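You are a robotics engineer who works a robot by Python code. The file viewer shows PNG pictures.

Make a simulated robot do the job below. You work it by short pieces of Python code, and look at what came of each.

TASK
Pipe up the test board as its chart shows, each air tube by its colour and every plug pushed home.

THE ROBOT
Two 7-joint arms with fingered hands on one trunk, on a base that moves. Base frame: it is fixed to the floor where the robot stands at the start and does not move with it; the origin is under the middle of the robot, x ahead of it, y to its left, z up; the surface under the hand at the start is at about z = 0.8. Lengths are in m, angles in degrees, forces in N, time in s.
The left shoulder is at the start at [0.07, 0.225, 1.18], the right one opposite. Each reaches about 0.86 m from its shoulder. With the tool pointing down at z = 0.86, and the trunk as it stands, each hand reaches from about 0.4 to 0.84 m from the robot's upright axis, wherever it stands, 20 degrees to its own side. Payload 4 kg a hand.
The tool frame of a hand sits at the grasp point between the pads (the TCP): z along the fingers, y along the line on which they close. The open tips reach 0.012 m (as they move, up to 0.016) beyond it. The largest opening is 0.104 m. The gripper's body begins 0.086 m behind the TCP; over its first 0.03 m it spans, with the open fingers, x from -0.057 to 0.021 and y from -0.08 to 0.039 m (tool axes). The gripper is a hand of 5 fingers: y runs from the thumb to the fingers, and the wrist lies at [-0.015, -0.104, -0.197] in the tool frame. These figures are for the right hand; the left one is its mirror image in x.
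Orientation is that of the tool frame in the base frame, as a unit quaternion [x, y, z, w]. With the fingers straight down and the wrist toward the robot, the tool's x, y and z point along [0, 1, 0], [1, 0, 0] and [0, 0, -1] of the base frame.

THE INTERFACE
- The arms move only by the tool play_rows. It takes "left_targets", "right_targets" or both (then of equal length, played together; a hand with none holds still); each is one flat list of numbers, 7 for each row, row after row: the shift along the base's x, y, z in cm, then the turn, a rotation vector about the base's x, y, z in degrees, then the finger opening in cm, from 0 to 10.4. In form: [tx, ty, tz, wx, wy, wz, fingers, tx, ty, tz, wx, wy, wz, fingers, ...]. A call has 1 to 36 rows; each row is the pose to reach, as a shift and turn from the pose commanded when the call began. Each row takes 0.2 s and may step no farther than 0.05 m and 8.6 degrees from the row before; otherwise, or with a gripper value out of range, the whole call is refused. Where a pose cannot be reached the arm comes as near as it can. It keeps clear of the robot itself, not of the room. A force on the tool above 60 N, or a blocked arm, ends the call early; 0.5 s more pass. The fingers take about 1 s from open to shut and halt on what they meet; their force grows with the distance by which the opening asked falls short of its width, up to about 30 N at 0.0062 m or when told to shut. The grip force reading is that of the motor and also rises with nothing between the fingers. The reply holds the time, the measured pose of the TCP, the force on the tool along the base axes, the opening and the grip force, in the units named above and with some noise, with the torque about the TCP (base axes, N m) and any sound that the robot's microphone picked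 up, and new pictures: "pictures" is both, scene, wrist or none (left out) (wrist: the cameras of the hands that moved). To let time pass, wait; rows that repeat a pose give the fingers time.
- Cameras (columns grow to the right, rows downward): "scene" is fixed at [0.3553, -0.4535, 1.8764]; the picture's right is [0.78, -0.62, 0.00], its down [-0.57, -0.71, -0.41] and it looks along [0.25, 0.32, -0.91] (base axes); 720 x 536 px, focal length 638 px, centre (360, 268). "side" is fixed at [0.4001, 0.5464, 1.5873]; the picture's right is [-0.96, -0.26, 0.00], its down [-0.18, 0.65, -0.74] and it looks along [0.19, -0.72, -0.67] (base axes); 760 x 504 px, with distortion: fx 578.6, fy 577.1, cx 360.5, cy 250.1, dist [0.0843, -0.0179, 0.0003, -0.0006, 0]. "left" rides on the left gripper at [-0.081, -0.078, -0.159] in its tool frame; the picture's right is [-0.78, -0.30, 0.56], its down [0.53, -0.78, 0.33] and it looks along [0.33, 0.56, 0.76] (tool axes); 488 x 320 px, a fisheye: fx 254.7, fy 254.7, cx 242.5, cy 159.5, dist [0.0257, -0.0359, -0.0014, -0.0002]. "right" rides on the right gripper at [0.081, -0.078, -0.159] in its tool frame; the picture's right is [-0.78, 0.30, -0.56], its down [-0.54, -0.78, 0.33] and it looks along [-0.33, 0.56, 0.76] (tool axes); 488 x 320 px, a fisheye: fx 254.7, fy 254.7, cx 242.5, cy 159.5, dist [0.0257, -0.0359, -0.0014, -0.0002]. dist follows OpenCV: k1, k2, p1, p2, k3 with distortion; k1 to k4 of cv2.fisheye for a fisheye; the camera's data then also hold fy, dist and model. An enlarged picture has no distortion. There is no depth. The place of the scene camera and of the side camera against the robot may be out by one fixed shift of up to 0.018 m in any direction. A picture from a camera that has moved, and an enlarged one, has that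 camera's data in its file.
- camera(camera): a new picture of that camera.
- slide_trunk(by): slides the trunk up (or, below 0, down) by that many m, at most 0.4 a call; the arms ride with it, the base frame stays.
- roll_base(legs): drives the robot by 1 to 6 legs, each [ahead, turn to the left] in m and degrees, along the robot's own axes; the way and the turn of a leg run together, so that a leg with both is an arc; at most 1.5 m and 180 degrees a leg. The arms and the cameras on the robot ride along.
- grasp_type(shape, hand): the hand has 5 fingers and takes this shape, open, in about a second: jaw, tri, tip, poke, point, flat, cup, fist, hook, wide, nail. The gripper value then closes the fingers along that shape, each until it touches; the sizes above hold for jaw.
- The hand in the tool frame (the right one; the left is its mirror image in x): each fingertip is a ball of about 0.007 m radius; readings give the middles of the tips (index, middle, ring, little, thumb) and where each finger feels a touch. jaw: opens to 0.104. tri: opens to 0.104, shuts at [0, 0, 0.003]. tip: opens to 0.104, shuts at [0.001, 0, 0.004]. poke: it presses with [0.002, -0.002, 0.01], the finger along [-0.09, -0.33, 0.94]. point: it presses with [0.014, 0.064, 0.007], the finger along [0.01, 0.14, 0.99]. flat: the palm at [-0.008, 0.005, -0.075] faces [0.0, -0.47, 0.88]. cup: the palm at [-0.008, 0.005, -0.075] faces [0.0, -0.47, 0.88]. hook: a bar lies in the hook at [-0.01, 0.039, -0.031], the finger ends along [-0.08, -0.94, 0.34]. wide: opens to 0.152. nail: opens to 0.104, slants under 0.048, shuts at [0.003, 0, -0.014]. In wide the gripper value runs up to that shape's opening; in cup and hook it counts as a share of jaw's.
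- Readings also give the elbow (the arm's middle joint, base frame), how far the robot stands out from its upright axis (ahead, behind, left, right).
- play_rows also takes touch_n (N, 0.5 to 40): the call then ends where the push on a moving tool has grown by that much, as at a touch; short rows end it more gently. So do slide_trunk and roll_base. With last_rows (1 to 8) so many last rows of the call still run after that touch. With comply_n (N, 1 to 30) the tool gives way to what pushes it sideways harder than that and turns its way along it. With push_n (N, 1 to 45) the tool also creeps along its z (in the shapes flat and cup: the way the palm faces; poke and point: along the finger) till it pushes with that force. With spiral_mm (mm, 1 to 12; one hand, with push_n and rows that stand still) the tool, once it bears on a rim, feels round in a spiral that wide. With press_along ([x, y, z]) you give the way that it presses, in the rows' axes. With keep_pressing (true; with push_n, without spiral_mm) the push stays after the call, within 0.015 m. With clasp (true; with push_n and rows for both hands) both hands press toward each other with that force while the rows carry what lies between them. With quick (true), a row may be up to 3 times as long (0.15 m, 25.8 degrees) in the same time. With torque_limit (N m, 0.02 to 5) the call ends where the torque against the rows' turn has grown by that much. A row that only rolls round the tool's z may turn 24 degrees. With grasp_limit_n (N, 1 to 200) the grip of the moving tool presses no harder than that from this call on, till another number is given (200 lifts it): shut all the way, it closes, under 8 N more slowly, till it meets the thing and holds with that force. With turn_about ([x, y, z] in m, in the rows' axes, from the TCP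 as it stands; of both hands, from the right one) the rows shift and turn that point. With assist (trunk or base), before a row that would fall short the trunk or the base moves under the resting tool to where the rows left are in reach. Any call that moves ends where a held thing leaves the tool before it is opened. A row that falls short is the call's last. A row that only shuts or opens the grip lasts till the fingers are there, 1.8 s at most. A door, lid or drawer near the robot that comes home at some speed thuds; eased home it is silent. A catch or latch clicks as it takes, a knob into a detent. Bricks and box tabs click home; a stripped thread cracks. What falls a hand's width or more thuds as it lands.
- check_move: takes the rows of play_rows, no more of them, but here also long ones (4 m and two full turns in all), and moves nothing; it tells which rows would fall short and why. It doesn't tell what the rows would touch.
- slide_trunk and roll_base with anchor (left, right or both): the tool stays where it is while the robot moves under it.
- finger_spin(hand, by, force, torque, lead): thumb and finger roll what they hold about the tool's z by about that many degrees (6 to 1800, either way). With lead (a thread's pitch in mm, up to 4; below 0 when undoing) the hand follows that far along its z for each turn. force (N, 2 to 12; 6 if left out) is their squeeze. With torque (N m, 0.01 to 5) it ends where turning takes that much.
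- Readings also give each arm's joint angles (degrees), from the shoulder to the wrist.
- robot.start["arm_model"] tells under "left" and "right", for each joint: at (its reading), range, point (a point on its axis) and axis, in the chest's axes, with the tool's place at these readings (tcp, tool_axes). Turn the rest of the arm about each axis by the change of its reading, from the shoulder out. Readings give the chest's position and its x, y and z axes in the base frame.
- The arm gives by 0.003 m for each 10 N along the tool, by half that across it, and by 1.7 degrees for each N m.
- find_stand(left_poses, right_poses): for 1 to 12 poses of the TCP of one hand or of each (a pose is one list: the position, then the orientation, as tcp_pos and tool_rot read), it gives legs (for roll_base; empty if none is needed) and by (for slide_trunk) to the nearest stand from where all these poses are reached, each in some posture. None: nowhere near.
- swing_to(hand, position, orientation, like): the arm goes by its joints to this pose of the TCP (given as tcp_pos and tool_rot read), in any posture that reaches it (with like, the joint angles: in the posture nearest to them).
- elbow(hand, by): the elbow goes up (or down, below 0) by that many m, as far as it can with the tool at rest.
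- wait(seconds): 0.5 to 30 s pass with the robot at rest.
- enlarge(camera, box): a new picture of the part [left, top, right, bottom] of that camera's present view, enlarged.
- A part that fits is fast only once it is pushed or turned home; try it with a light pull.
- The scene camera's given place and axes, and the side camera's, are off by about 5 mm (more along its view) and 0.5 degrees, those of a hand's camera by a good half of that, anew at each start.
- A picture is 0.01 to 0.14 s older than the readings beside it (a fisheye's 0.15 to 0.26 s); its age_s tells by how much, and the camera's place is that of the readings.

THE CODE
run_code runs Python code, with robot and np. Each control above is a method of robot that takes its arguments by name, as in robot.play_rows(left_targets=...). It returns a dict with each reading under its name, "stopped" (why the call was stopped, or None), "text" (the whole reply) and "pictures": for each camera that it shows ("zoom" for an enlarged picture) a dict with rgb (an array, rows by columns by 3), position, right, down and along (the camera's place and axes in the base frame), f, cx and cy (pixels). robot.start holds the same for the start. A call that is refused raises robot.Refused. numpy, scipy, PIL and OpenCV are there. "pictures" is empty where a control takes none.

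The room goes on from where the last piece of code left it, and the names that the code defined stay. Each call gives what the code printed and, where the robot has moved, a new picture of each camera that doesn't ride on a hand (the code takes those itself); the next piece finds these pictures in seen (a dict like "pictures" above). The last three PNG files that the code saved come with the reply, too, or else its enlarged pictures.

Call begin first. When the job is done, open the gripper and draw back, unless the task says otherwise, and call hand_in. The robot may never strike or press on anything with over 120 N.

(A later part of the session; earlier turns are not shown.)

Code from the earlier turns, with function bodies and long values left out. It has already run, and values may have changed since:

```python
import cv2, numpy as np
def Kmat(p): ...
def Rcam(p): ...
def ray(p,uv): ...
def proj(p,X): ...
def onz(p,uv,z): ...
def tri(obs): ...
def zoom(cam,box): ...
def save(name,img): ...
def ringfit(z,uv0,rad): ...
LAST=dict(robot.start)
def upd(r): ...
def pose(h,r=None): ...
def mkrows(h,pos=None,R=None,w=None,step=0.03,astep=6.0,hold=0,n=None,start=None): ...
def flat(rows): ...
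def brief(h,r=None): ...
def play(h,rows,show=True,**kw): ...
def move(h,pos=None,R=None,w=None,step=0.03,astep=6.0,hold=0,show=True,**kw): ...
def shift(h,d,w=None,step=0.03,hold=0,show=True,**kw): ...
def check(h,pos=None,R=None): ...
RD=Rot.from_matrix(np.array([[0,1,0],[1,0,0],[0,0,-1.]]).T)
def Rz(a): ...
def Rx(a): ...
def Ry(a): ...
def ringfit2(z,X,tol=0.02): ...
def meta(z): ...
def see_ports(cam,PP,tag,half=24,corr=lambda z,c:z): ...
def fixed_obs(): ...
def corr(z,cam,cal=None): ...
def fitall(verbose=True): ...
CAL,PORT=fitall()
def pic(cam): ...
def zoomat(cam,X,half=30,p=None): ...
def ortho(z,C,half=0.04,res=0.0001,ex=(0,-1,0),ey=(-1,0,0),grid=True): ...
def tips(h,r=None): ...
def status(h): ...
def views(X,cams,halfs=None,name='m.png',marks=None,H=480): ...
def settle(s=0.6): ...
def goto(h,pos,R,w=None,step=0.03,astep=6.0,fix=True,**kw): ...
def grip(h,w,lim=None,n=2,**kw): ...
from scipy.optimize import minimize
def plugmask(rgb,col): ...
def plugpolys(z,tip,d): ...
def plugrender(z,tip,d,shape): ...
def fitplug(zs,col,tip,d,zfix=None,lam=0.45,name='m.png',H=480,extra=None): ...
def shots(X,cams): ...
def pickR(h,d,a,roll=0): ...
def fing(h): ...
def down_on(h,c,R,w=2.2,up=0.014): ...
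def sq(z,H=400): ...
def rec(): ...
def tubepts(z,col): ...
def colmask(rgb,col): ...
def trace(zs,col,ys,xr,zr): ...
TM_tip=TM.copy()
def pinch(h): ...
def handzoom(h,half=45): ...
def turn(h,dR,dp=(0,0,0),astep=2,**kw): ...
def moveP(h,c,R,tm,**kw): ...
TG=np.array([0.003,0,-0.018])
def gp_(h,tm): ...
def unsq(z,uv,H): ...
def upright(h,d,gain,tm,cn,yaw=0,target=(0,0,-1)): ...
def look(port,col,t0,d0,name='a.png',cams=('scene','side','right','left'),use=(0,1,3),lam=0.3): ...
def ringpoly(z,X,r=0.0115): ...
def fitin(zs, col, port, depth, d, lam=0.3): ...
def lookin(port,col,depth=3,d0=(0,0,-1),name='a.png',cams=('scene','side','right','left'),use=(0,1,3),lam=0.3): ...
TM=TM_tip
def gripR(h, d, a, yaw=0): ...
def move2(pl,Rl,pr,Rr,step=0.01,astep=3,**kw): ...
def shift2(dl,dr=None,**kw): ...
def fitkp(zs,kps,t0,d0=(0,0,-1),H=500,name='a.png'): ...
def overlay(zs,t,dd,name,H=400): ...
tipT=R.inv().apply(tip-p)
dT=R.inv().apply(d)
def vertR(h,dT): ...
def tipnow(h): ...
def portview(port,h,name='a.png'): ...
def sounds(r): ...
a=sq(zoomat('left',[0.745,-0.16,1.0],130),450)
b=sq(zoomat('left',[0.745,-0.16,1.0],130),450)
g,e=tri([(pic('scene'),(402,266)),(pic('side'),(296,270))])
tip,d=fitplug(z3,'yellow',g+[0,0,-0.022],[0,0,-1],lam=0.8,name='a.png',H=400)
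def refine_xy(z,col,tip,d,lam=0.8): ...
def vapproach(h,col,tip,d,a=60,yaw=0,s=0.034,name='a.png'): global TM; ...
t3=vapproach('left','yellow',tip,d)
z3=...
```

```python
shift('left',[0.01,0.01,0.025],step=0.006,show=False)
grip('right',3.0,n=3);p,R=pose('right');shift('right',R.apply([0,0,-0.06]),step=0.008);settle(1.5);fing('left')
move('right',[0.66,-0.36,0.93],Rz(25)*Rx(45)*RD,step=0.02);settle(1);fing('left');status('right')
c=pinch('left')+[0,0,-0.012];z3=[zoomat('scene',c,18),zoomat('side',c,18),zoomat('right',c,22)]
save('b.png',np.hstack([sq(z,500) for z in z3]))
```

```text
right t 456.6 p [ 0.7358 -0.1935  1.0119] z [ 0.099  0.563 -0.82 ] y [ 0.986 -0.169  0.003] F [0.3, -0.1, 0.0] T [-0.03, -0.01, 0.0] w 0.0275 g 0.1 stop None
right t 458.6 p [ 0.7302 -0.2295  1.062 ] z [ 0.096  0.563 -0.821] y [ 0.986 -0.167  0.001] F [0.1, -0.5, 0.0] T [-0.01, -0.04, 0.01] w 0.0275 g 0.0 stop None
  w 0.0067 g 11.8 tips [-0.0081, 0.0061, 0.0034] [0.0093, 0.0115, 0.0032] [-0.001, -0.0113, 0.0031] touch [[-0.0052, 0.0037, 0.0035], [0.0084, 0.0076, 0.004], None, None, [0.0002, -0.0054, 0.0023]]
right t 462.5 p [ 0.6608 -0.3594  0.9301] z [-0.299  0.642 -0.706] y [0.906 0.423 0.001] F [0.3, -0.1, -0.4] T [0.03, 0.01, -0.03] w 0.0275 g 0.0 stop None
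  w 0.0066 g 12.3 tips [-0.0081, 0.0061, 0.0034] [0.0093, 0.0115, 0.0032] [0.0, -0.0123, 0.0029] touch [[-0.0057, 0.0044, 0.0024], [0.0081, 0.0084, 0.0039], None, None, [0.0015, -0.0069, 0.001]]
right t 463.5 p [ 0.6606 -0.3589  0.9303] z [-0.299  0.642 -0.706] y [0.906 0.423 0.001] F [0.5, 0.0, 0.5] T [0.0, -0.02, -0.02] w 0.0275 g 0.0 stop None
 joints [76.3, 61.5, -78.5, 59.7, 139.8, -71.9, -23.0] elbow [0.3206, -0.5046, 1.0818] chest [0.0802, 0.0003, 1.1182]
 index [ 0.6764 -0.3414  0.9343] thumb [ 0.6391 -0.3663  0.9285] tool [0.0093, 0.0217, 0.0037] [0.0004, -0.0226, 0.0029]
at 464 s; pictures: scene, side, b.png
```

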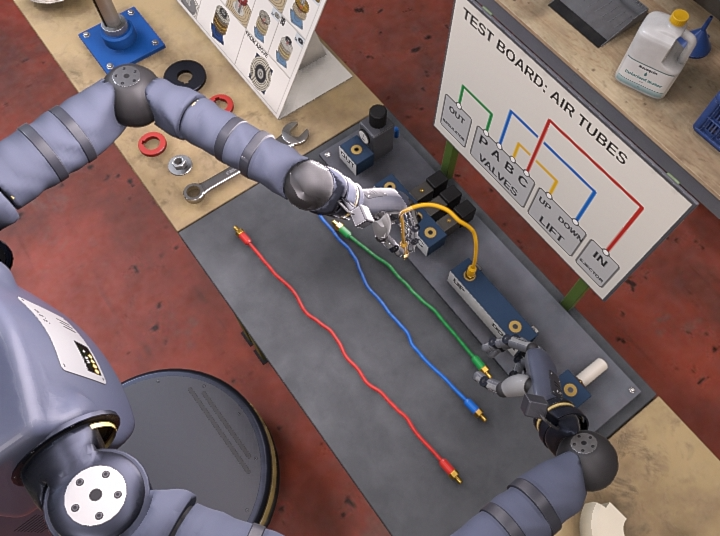

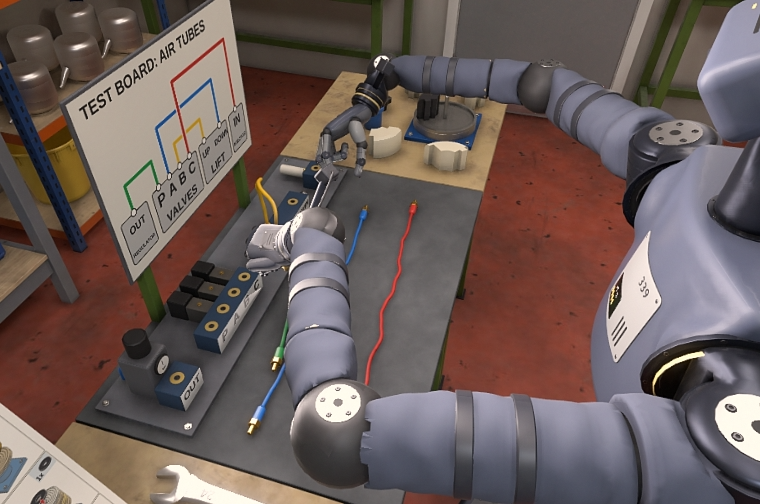

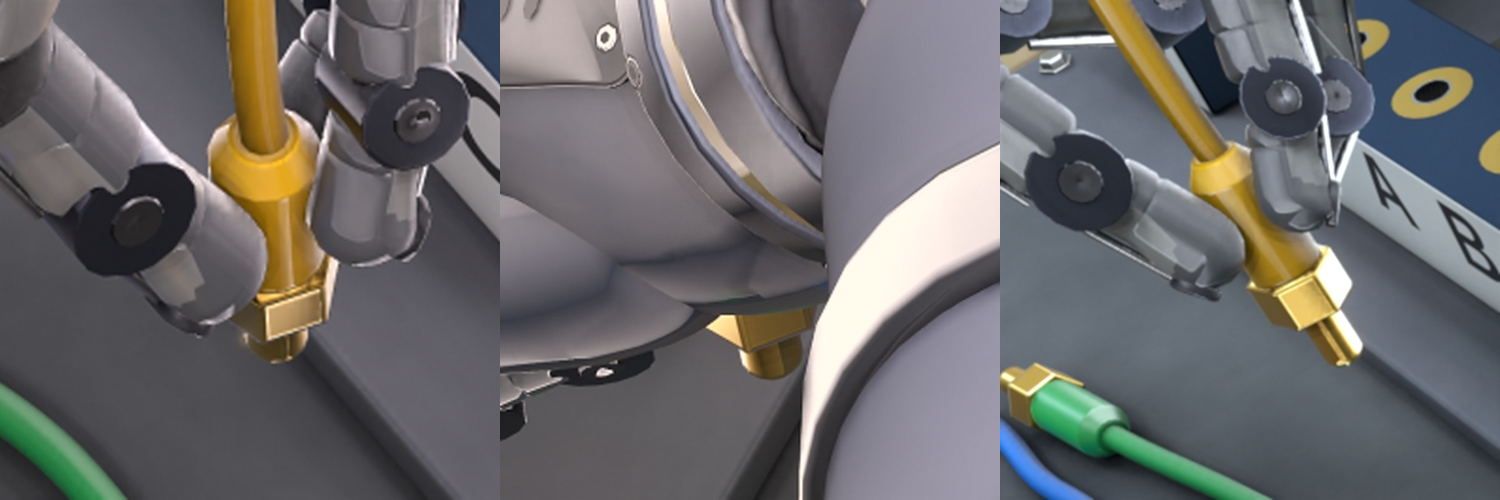

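```python
tip,d=fitkp(z3,[(0,0,(276,342)),(0,47,(262,134)),(1,0,(273,357)),(2,0,(343,355)),(2,47,(211,153))],c,name=None)
def inhand(h,tip,d):
    global tipT,dT
    p,R=pose(h);tipT=R.inv().apply(tip-p);dT=R.inv().apply(d);print('in tool',tipT,dT.round(3))
inhand('left',tip,d)
RI=vertR('left',dT)
goto('left',PORT['B']+[0,0,0.025]-RI.apply(tipT),RI,step=0.008,astep=2,fix=False)
move('right',[0.72,-0.30,0.93],Rz(25)*Rx(45)*RD,step=0.02,show=False)
goto('left',PORT['B']+[0,0,0.007]-RI.apply(tipT),RI,step=0.004,astep=2);fing('left')
c=PORT['B']+[0,0,0.022];z3=[zoomat('scene',c,18),zoomat('side',c,18),zoomat('right',c,22)]
p,R=pose('left');overlay(z3,p+R.apply(tipT),R.apply(dT),'a.png',H=500)
```

```text
tip [ 0.7019 -0.1274  0.8703] dir [-0.016 -0.159 -0.987] res [ 0.   0.3  0.1  0.3 -0.4  0.2  0.   0.3 -0.3 -0.6]
in tool [0.0132 0.0015 0.036 ] [ 0.338 -0.021  0.941]
left t 467.0 p [ 0.7782 -0.0716  0.9124] z [ 0.023 -0.34  -0.94 ] y [ 1.    -0.005  0.027] F [0.3, 0.5, -0.6] T [0.02, 0.01, 0.0] w 0.0066 g 12.2 stop None
left t 471.4 p [ 0.7778 -0.072   0.893 ] z [ 0.021 -0.34  -0.94 ] y [ 1.    -0.006  0.024] F [0.4, 0.0, -1.1] T [-0.02, -0.01, -0.01] w 0.0079 g 11.5 stop None
  w 0.0079 g 11.5 tips [-0.0084, 0.0073, 0.0047] [0.0081, 0.0121, 0.0029] [-0.0002, -0.0117, 0.0016] touch [[-0.0053, 0.0039, 0.0029], [0.0077, 0.0065, 0.0045], None, None, [0.0014, -0.0071, 0.002]]
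at 471 s; pictures: scene, side, a.png
```

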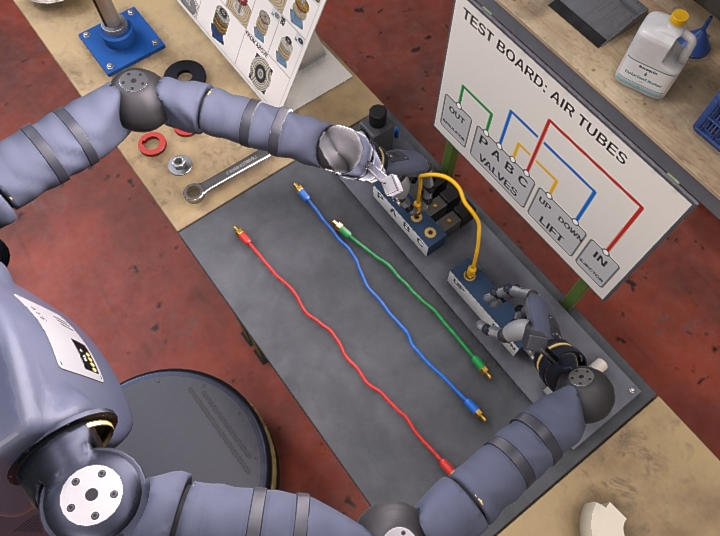

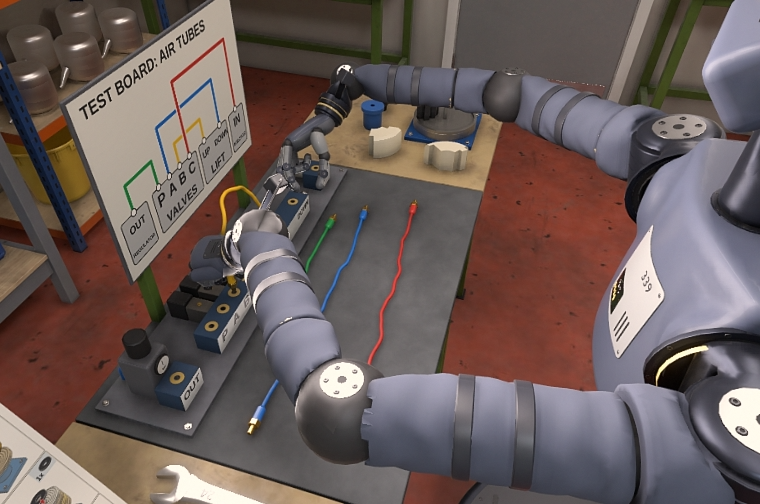

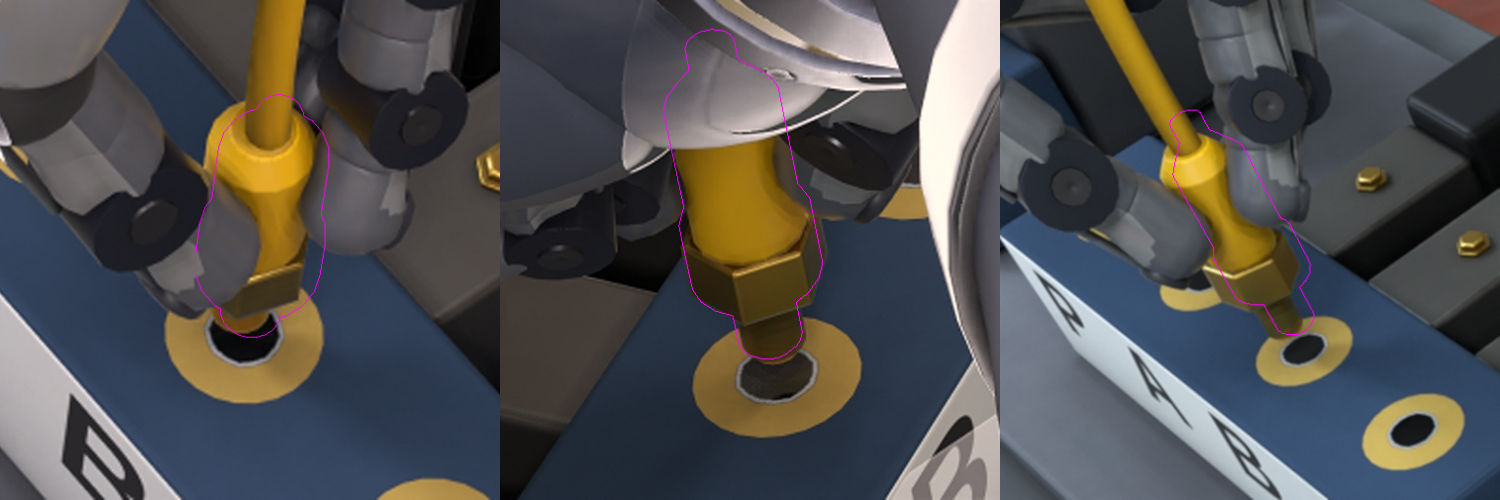

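```python
def anchor(z,port,uv,H=500):
    q=dict(z);e=np.array(unsq(z,uv,H))-proj(z,PORT[port]);q['cx']=z['cx']+e[0];q['cy']=z['cy']+e[1]
    print('  anchor mm',(e/z['f']*np.dot(PORT[port]-z['position'],z['along'])*1000).round(1));return q
za=[anchor(z3[0],'B',(244,335)),anchor(z3[1],'B',(277,378)),anchor(z3[2],'B',(304,349))]
tip,d=fitkp(za,[(0,0,(240,313)),(0,47,(269,135)),(1,0,(273,340)),(1,22,(248,222)),(2,0,(286,327)),(2,47,(188,147))],c,name=None)
print('tip-port',(tip-PORT['B'])*1000);inhand('left',tip,d)
def lower(h,port,tip,depth=0.008,tn=4):
    e=PORT[port]-tip
    row=[e[0]*100,e[1]*100,0,0,0,0,0];rows=[row,row,row]
    n=int(np.ceil((depth-e[2])/0.001))
    for i in range(n): rows.append([e[0]*100,e[1]*100,(e[2]-depth)*100*(i+1)/n,0,0,0,0])
    r=play(h,rows,touch_n=tn);settle();fing(h);print('tip-port',((tipnow(h)-PORT[port])*1000).round(1),LAST[h+'_mean force'],sounds(r));return r
lower('left','B',tip)
def pview(port,cams,name='a.png',H=450):
    c=PORT[port]+[0,0,0.018];z3=[zoomat(k,c,18 if k in('scene','side') else 22) for k in cams]
    save(name,np.hstack([sq(z,H) for z in z3]));return z3
z3=pview('B',['scene','side','right'])
```

```text
anchor mm [0.2 0.3]
  anchor mm [0.  0.2]
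  anchor mm [-0.4  1.1]
tip [ 0.7792 -0.0709  0.8556] dir [ 0.005  0.009 -1.   ] res [ 0.2 -0.1  0.1  0.1  0.2  0.5  0.2 -0.2  0.2  0.  -0.2 -0.4]
tip-port [-0.8467  0.3219  6.7707]
in tool [0.0137 0.0005 0.0348] [ 0.348 -0.019  0.937]
left t 475.3 p [ 0.7778 -0.0718  0.8844] z [ 0.022 -0.339 -0.941] y [ 1.    -0.003  0.025] F [0.5, -0.9, 1.0] T [0.02, 0.02, 0.0] w 0.0072 g 12.0 stop stopped in row 17 (left hand): the force on the tool changed by as much as was asked; the commanded pose now lies on the row's line, as far along as the tool got
  w 0.0072 g 11.8 tips [-0.0086, 0.0077, 0.0041] [0.0104, 0.012, 0.0036] [-0.0002, -0.0117, 0.0016] touch [[-0.0052, 0.0032, 0.0034], [0.008, 0.0068, 0.0032], None, None, [0.0012, -0.0061, 0.0013]]
tip-port [-0.8  0.5 -1.8] [-0.07, 0.56, 1.19] []
at 476 s; pictures: scene, side, a.png
```

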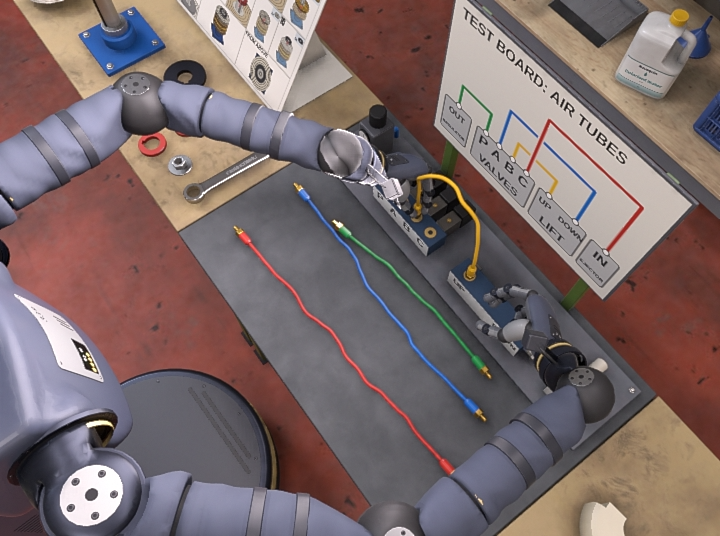

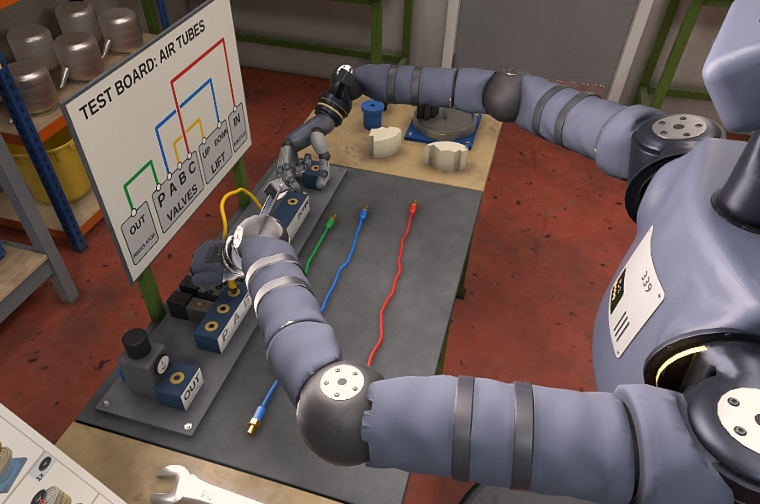

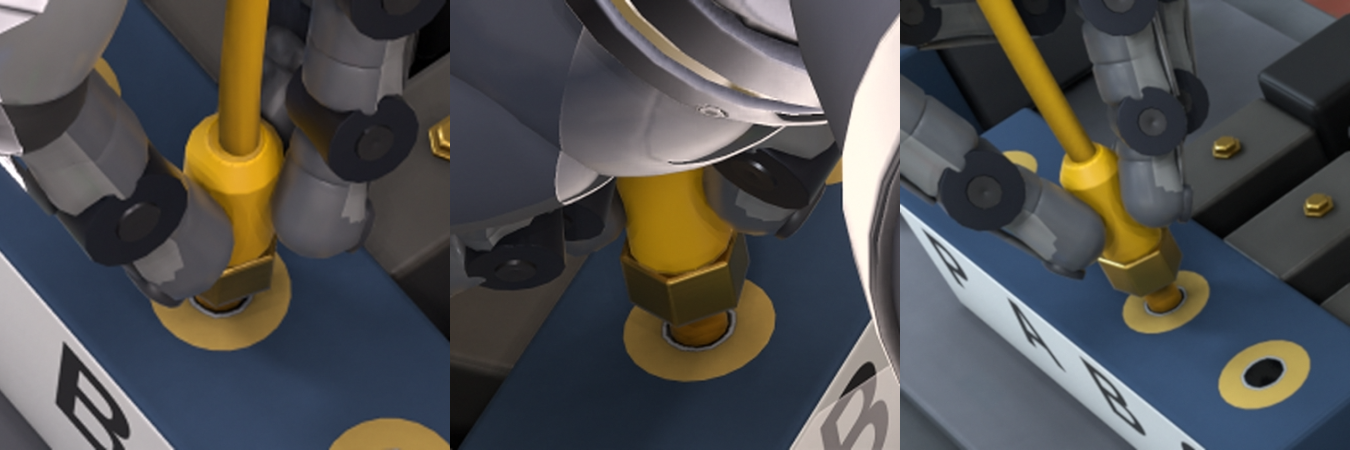

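```python
def home(h,port):
    r=shift(h,[0,0,-0.006],step=0.001,touch_n=7,show=False);settle();print('tip-port',((tipnow(h)-PORT[port])*1000).round(1),LAST[h+'_mean force'],sounds(r))
    r=grip(h,0,24,show=False);settle();fing(h)
    for i in range(3):
        f0=LAST[h+'_mean force'][2]
        r=shift(h,[0,0,-0.006],step=0.001,touch_n=max(3,20-f0),show=False);s=sounds(r);r2=settle();s+=sounds(r2)
        print('tip-port',((tipnow(h)-PORT[port])*1000).round(1),LAST[h+'_mean force'],s,r['stopped'] and r['stopped'][:70]);fing(h)
        if s and LAST[h+'_mean force'][2]>8: break
        if LAST[h+'_mean force'][2]>16 or LAST[h+'_width']<0.002: break
home('left','B')
z3=pview('B',['scene','side','right'])
```

```text
tip-port [-1.1  2.3 -5.2] [0.35, -0.08, 5.12] []
  w 0.0067 g 24.1 tips [-0.0076, 0.0041, 0.0034] [0.0053, 0.0119, 0.0028] [-0.0006, -0.011, 0.0024] touch [[-0.0046, 0.0032, 0.0018], [0.0049, 0.0079, 0.0038], None, None, [0.0016, -0.006, 0.0019]]
tip-port [-0.   1.2 -6.9] [-0.31, -0.17, 9.31] [] None
  w 0.0067 g 23.6 tips [-0.0066, 0.0, 0.001] [0.009, 0.014, 0.0039] [0.0009, -0.0084, 0.0023] touch [[-0.0042, 0.0055, -0.0049], [0.0081, 0.01, 0.0043], None, None, [0.001, -0.004, 0.0006]]
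tip-port [-0.   1.6 -8.6] [0.12, -1.27, 16.8] [] None
  w 0.0057 g 24.1 tips [-0.0079, -0.0008, 0.0019] [0.0094, 0.0134, 0.003] [0.0004, -0.0098, 0.0023] touch [[-0.005, 0.002, -0.0046], [0.007, 0.0099, 0.0041], None, None, [0.0009, -0.0036, 0.0018]]
at 484 s; pictures: scene, side, a.png
```

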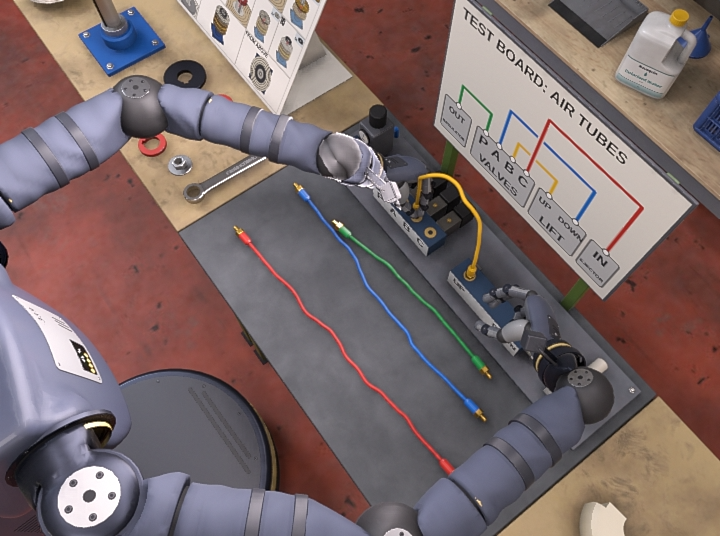

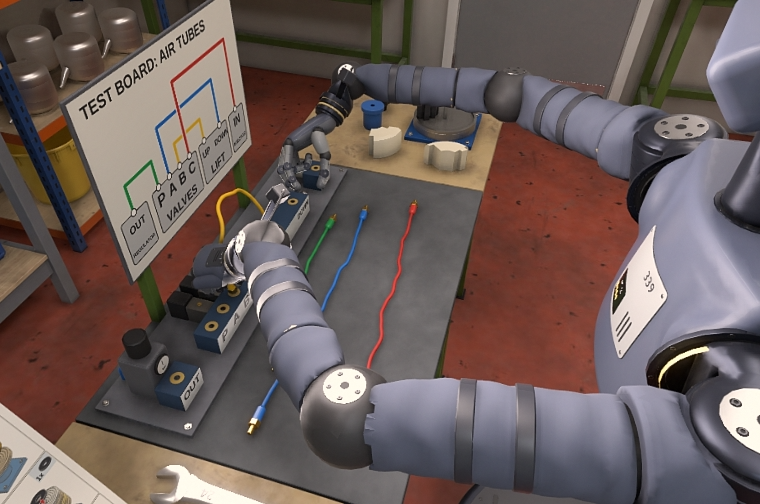

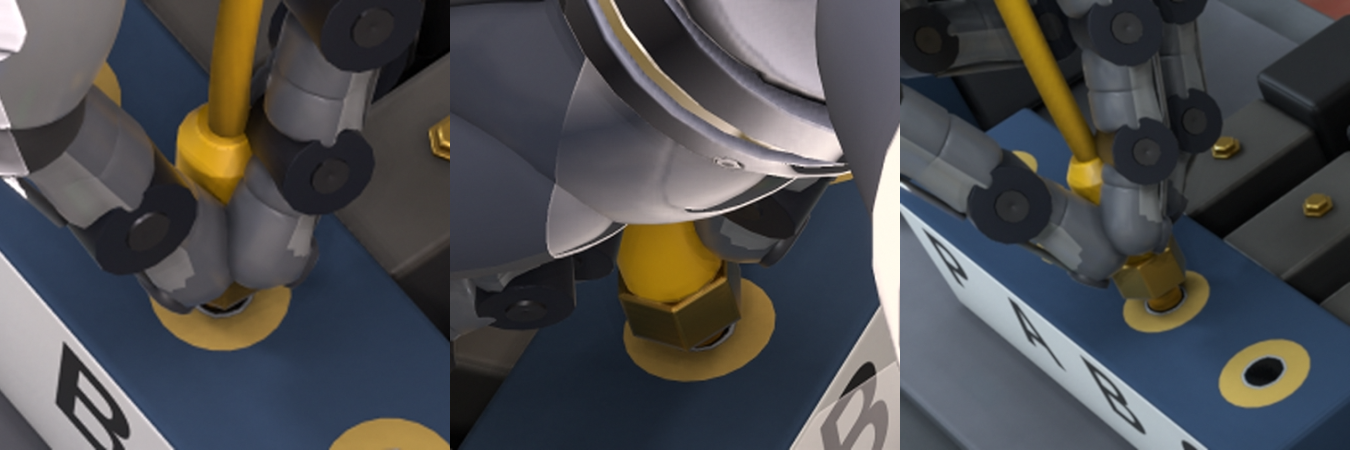

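```python
def conetop(z3,uvs,port,H=450):
    X,e=tri([(z3[i],unsq(z3[i],uv,H)) for i,uv in uvs]);v=X-PORT[port];L=np.linalg.norm(v)
    print('cone top mm',(v*1000).round(1),'depth',round(47-L*1000,1),'lean',(v/L).round(3),e);return v
conetop(z3,[(0,(227,123)),(2,(189,157))],'B')
shift('left',[0,0,0.005],step=0.001,show=False);settle();print(LAST['left_mean force'])
grip('left',0,10,show=False);settle();fing('left');print(LAST['left_mean force'])
z3=pview('B',['scene','side','right'])
```

```text
cone top mm [ 1.4  5.2 38.2] depth 8.4 lean [0.037 0.136 0.99 ] [1.0, 1.0]
[5.99, -11.65, 5.73]
  w 0.0 g 10.3 tips [-0.0083, -0.0013, 0.0038] [0.0085, 0.0111, 0.0053] [0.001, 0.0048, -0.0024] touch [None, [0.0089, 0.0067, 0.0039], None, None, None]
[5.41, -12.42, 6.69]
at 488 s; pictures: scene, side, a.png
```

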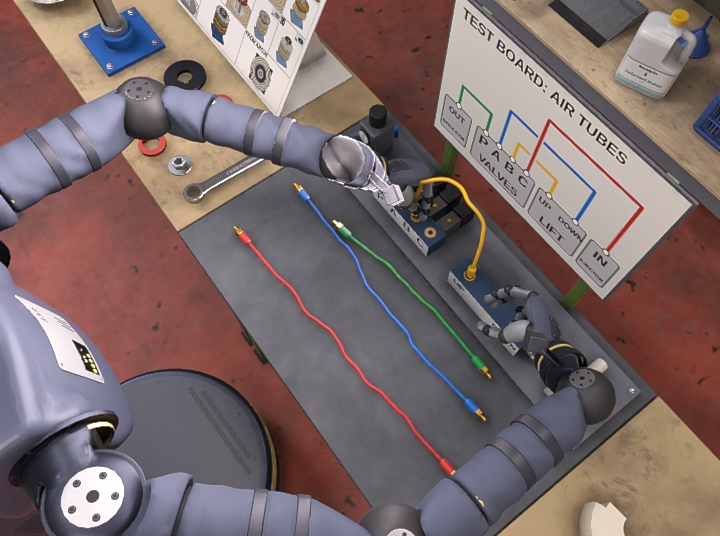

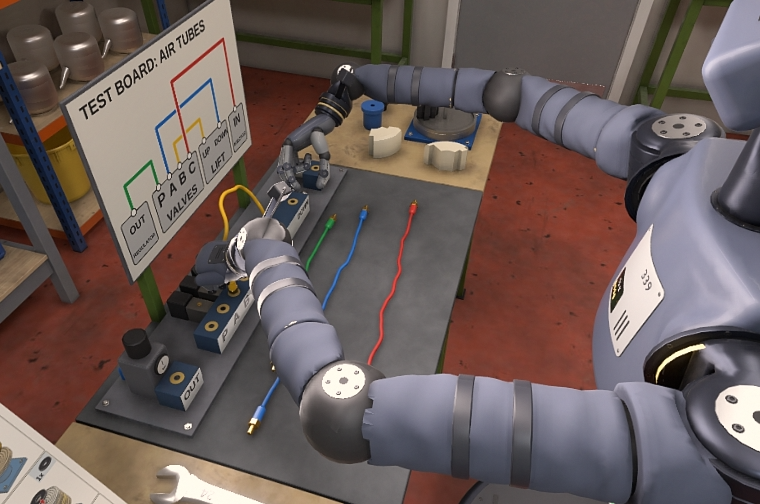

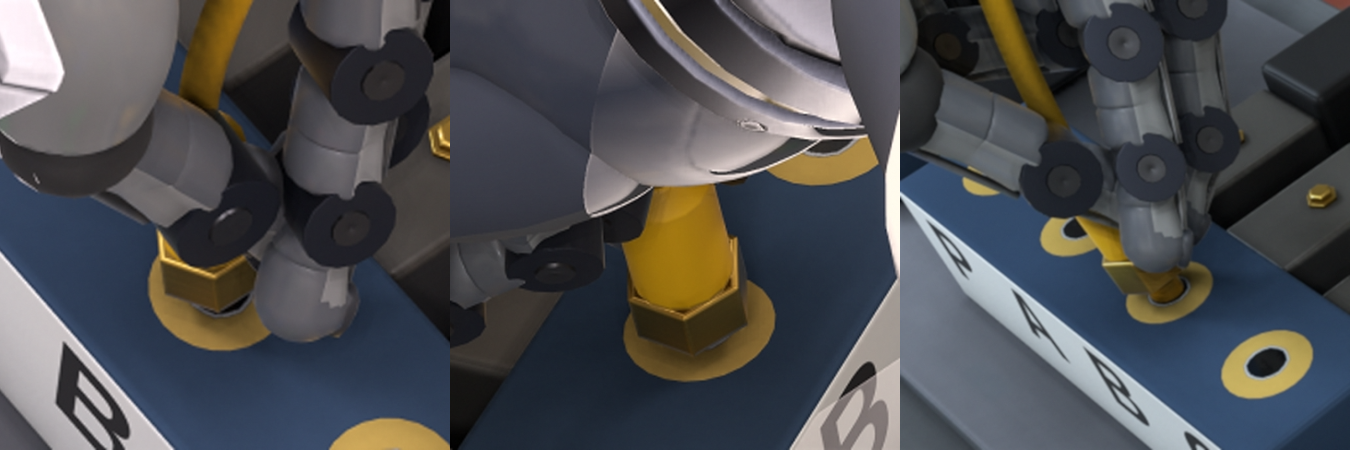

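```python
shift('left',[0.001,-0.003,0.001],step=0.001,show=False);settle();print(LAST['left_mean force'])
for w in(0.5,1.0,1.6,2.4): grip('left',w,n=2,show=False);print(LAST['left_wrist_force'])
settle(1);fing('left');print(LAST['left_mean force'])
z3=pview('B',['scene','side','right'])
```

```text
[2.84, -9.32, 5.72]
[1.0, -1.4, -0.2]
[1.5, -1.8, 0.1]
[-0.1, 0.4, 0.0]
[0.0, 0.1, 0.1]
  w 0.0246 g 0.0 tips [-0.0088, 0.0188, 0.0039] [0.009, 0.0185, 0.0046] [0.0012, -0.02, 0.0024] touch [None, [0.0116, 0.0079, 0.0035], None, None, None]
[0.03, 0.3, 0.02]
at 496 s; pictures: scene, side, a.png
```

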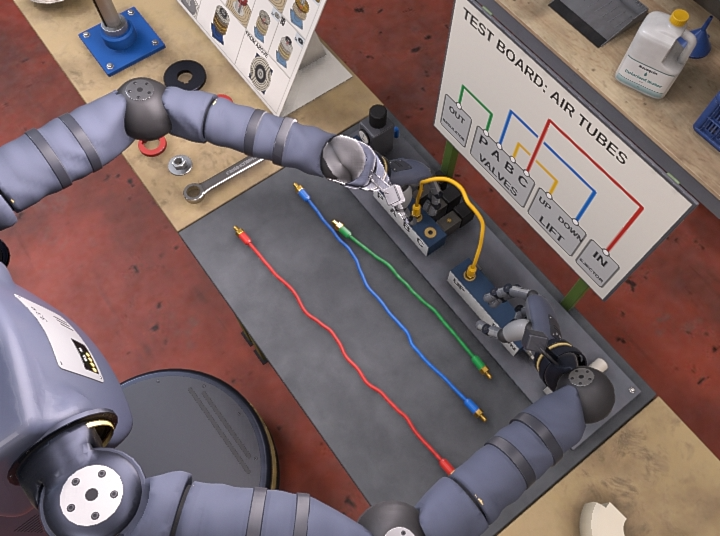

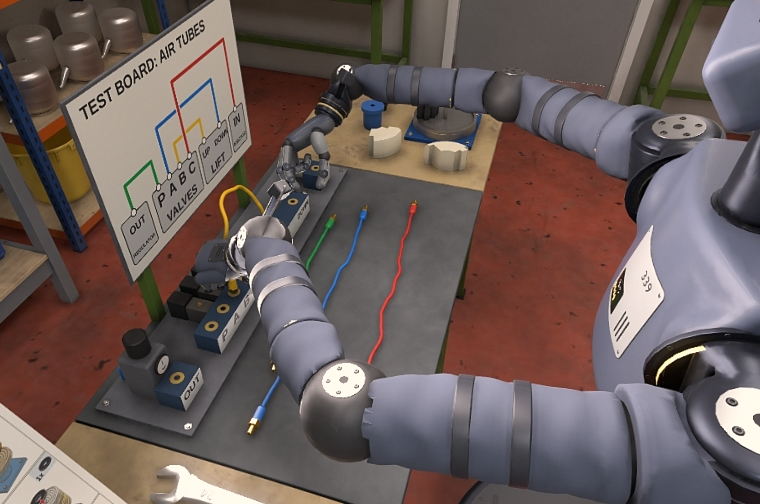

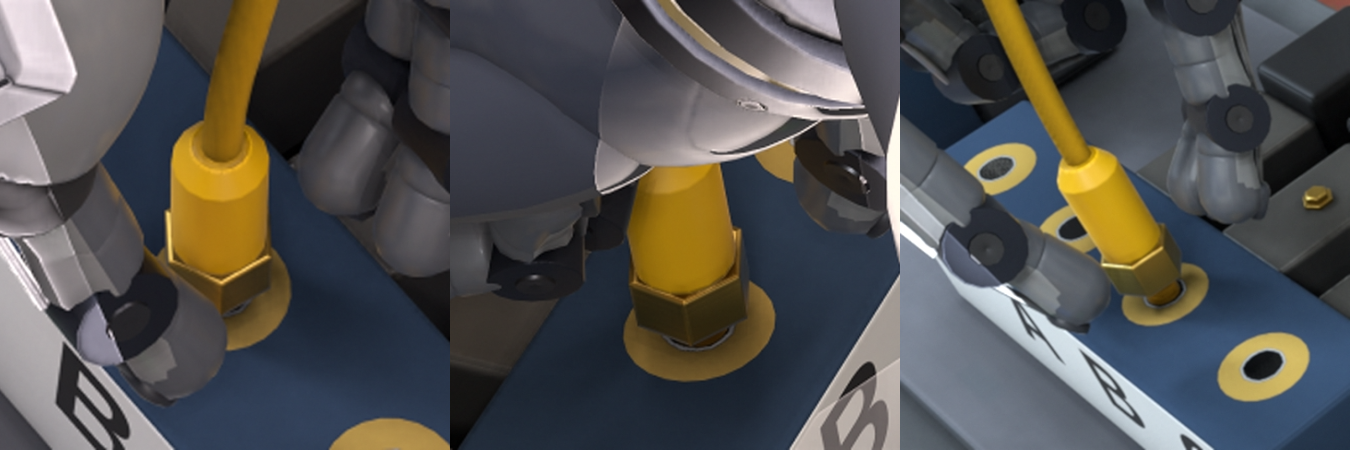

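```python
v=conetop(z3,[(0,(220,143)),(2,(180,157))],'B')
TF=np.array([0,0.002,0.0035])
def fork(h,port,top,tilt=6,yaw=0,up=0.007):
    s=1 if h=='left' else -1
    R=Rz(yaw)*Rx(-s*tilt)*RD
    c=PORT[port]+[0,0,top+up]
    goto(h,c-R.apply(TF),R,w=2.4,step=0.004,astep=2)
    return R
shift('left',[0,0.003,0.012],step=0.003,show=False)
fork('left','B',v[2])
grip('left',0,10);settle();fing('left');print(LAST['left_mean force'])
z3=pview('B',['scene','side','right'])
```

```text
cone top mm [-1.5  2.9 39.6] depth 7.3 lean [-0.038  0.074  0.997] [0.5, 0.5]
left t 501.0 p [ 0.778  -0.0728  0.8996] z [-0.003 -0.105 -0.995] y [ 1.    -0.    -0.003] F [0.4, -1.0, -0.3] T [0.0, 0.03, 0.01] w 0.0246 g 0.1 stop None
left t 502.7 p [ 0.778  -0.0728  0.8997] z [-0.003 -0.105 -0.995] y [ 1.    -0.    -0.003] F [0.3, 0.1, -0.4] T [-0.01, -0.07, 0.03] w 0.0 g 10.1 stop None
  w 0.0 g 9.1 tips [-0.0094, -0.0003, 0.0032] [0.0089, 0.011, 0.005] [0.0006, -0.0046, 0.0035] touch [None, [0.0054, 0.009, 0.0117], None, None, None]
[1.26, 0.04, -0.1]
at 503 s; pictures: scene, side, a.png
```

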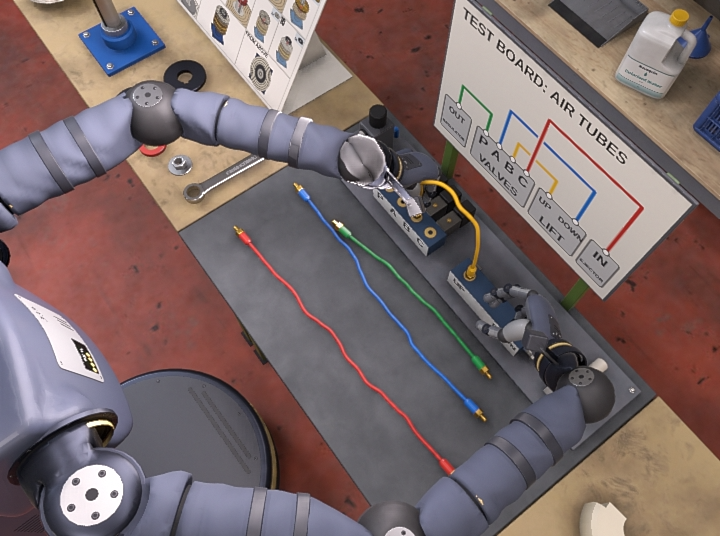

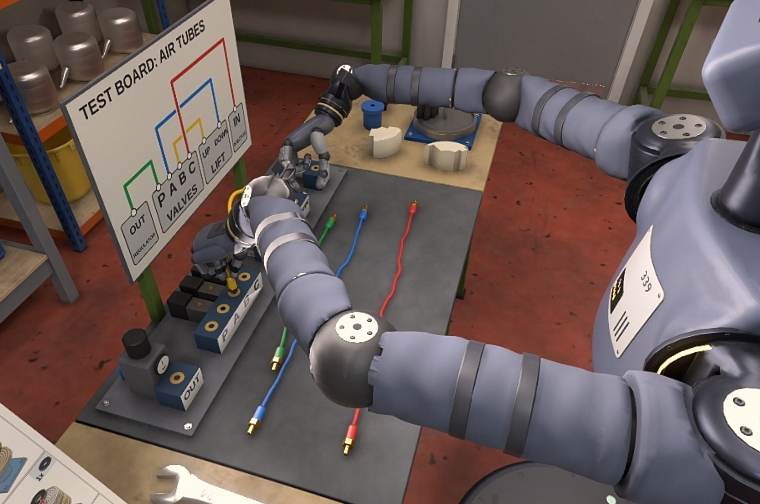

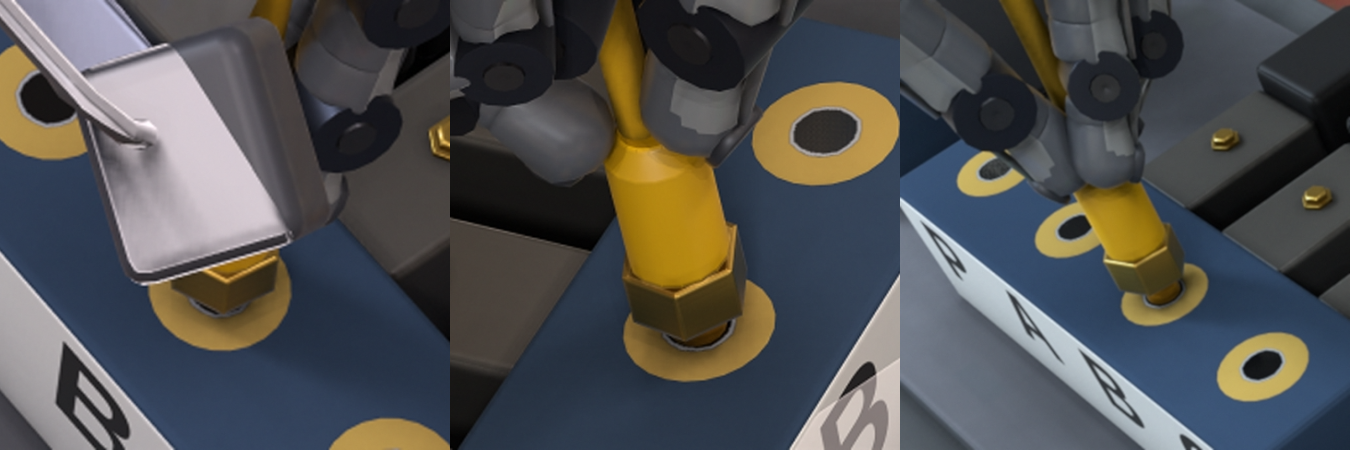

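```python
grip('left',1.4,n=2,show=False);shift('left',[0,0.001,0.007],step=0.003,show=False)
grip('left',0.1,25,n=3,show=False);settle();fing('left');print(LAST['left_mean force'])
r=shift('left',[0,0,-0.016],step=0.001,touch_n=5);settle();fing('left');print(LAST['left_mean force'],sounds(r))
z3=pview('B',['side','right','left'])
```

```text
w 0.0001 g 25.6 tips [-0.007, 0.0001, 0.0027] [0.0091, 0.0049, 0.0039] [0.0017, -0.005, 0.0022] touch [None, [0.0054, 0.009, 0.0117], None, None, None]
[0.44, -0.31, 0.53]
left t 509.4 p [ 0.7775 -0.07    0.904 ] z [-0.    -0.104 -0.995] y [ 1.    -0.001  0.   ] F [0.7, -0.7, 1.6] T [0.01, -0.04, 0.02] w 0.0001 g 25.3 stop stopped in row 7 (left hand): the force on the tool changed by as much as was asked; the commanded pose now lies on the row's line, as far along as the tool got
  w 0.0001 g 25.4 tips [-0.0085, -0.0011, 0.0018] [0.0088, 0.0041, 0.0036] [0.0023, -0.0035, 0.0019] touch [None, [0.0054, 0.009, 0.0117], None, None, None]
[0.16, -0.18, 2.49] []
at 510 s; pictures: scene, side, a.png
```

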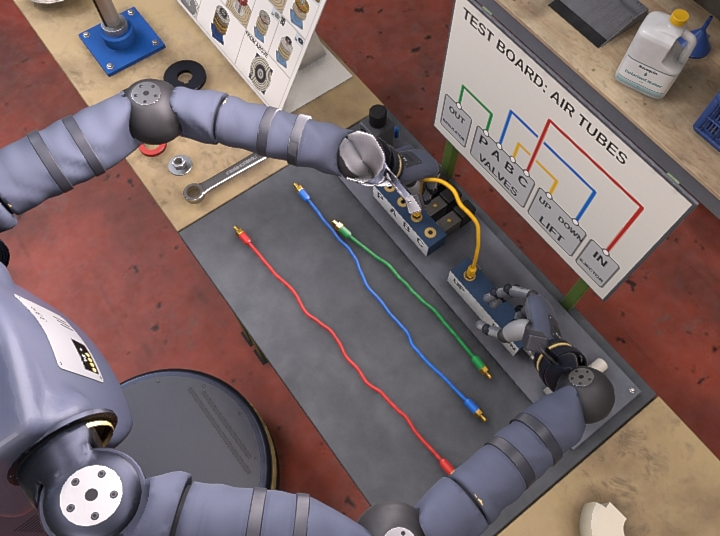

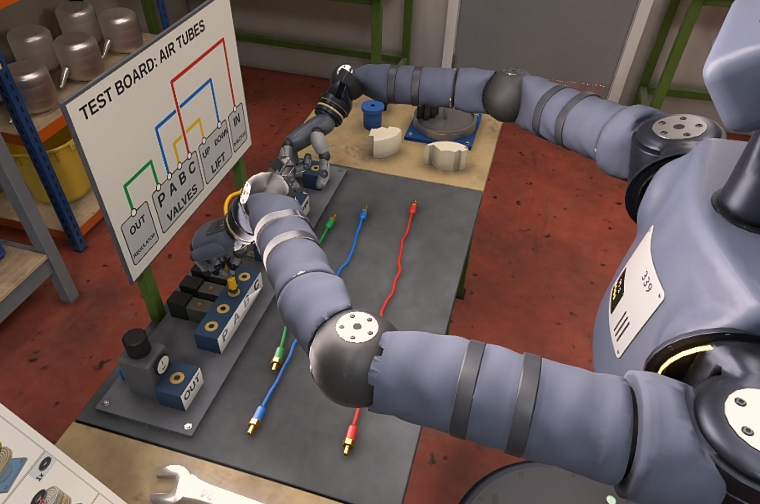

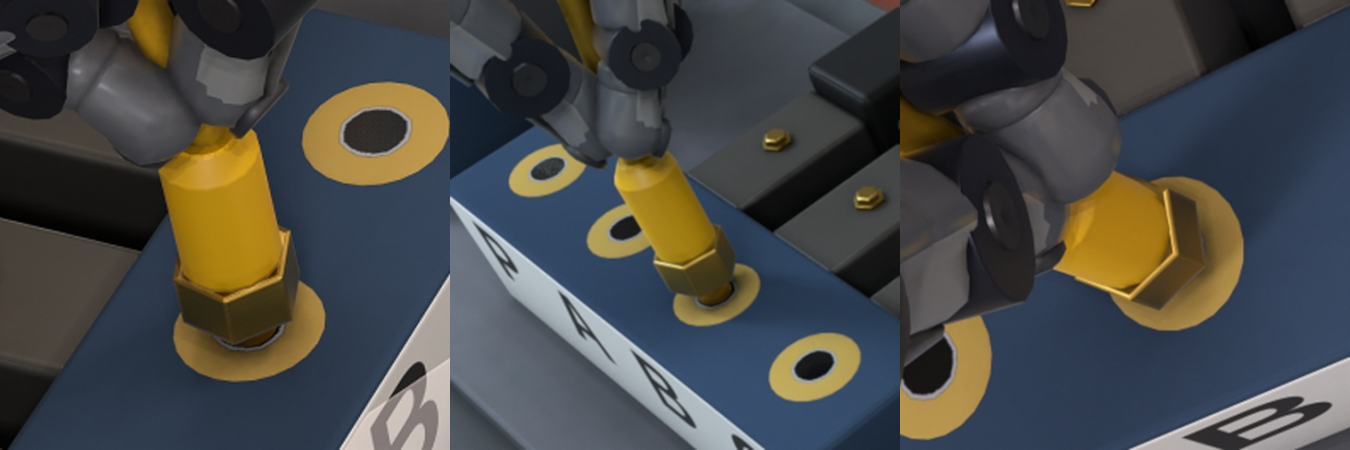

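```python
v=conetop(z3,[(0,(207,146)),(1,(191,163))],'B')
shift('left',[-np.clip(v[0],-0.004,0.004),-np.clip(v[1],-0.004,0.004)-0.0005,0],step=0.001,show=False);settle();print(LAST['left_mean force'])
for i in range(3):
    f0=LAST['left_mean force'][2]
    r=shift('left',[0,0,-0.005],step=0.001,touch_n=max(3,19-f0),show=False);s=sounds(r);s+=sounds(settle())
    print(pose('left')[0],LAST['left_mean force'],s);fing('left')
    if s or LAST['left_mean force'][2]>15: break
z3=pview('B',['side','right','left'])
```

```text
cone top mm [-0.8  1.8 37.8] depth 9.1 lean [-0.021  0.047  0.999] [0.3, 0.3]
[-0.35, 0.49, 0.84]
[ 0.7788 -0.0719  0.903 ] [-0.17, 0.23, 5.95] []
  w 0.0001 g 25.2 tips [-0.0085, -0.0011, 0.0018] [0.0088, 0.0041, 0.0036] [0.0023, -0.0035, 0.0019] touch [None, [0.0054, 0.009, 0.0117], None, None, None]
[ 0.7795 -0.0724  0.8989] [0.02, 0.48, 9.29] []
  w 0.0001 g 25.0 tips [-0.0082, 0.0013, 0.0035] [0.0099, 0.0031, 0.0044] [0.0007, -0.0018, 0.0011] touch [None, [0.0054, 0.009, 0.0117], None, None, None]
[ 0.7783 -0.072   0.8989] [0.3, 0.77, 12.74] []
  w 0.0001 g 25.2 tips [-0.0082, 0.0013, 0.0035] [0.0099, 0.0031, 0.0044] [0.0007, -0.0018, 0.0011] touch [None, [0.0092, 0.0009, 0.0118], None, None, None]
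at 517 s; pictures: scene, side, a.png
```

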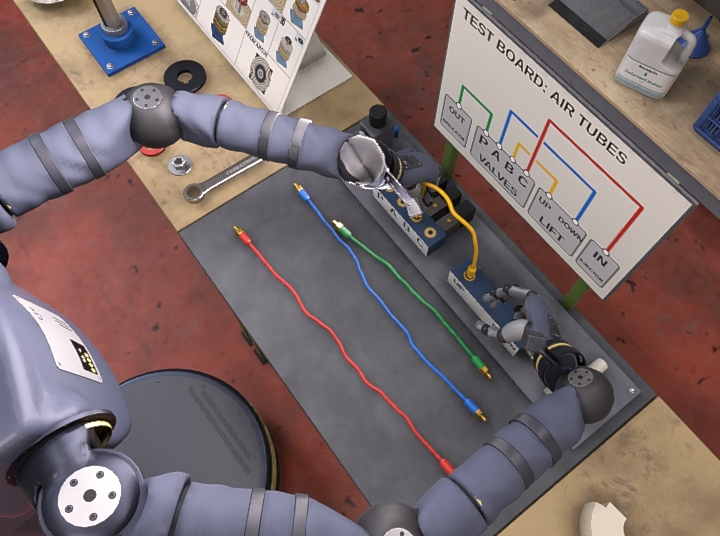

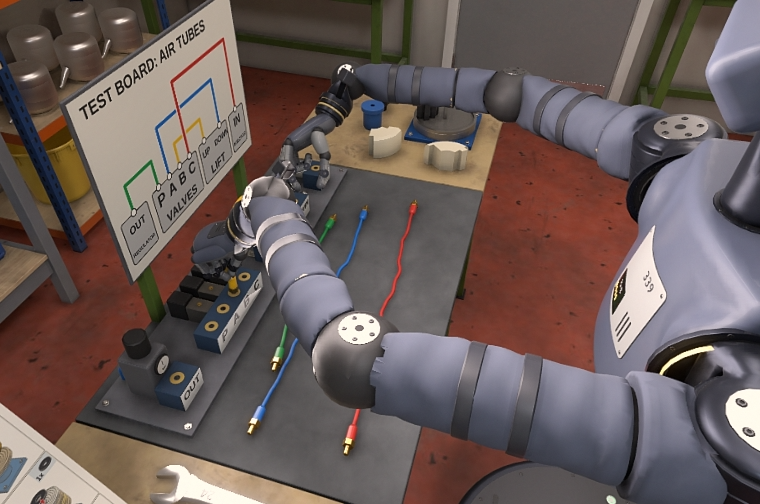

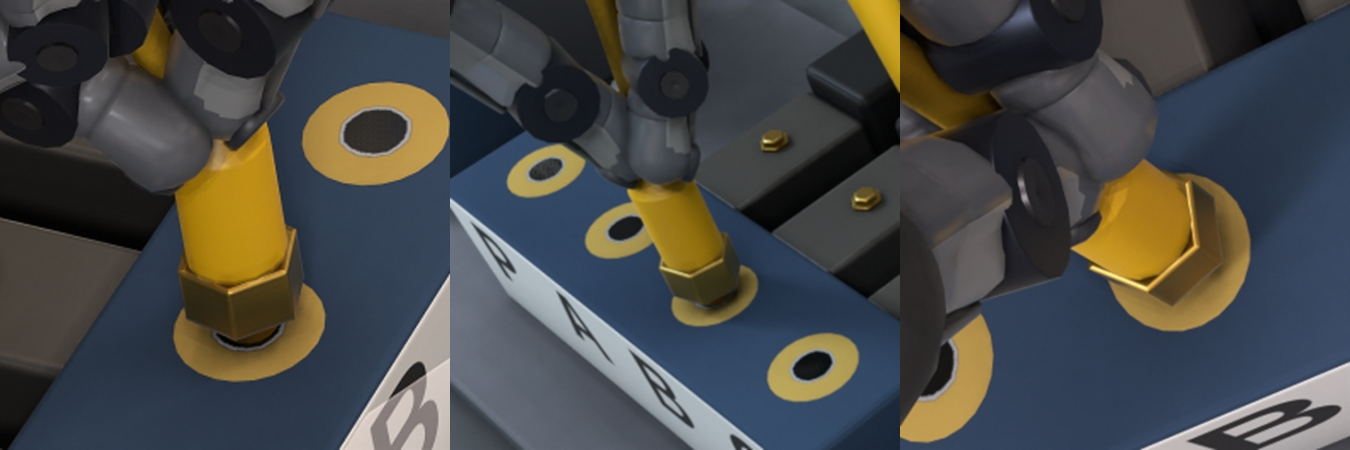

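```python
def pushon(h,fmax=25,n=4):
    for i in range(n):
        f0=LAST[h+'_mean force'][2]
        r=shift(h,[0,0,-0.005],step=0.001,touch_n=max(3,fmax+3-f0),show=False);s=sounds(r);s+=sounds(settle())
        print(pose(h)[0],LAST[h+'_mean force'],s)
        if s or LAST[h+'_mean force'][2]>fmax-2 or np.hypot(*LAST[h+'_mean force'][:2])>8: break
    fing(h);return s
pushon('left')
z3=pview('B',['side','right','left'])
```

```text
[ 0.7787 -0.0719  0.8932] [-0.19, 1.6, 13.25] ['heard: snap']
  w 0.0001 g 25.1 tips [-0.0082, 0.0013, 0.0035] [0.0099, 0.0043, 0.0036] [0.0003, -0.0018, 0.0005] touch [None, [0.0087, 0.0003, 0.0114], None, None, None]
at 520 s; pictures: scene, side, a.png
```

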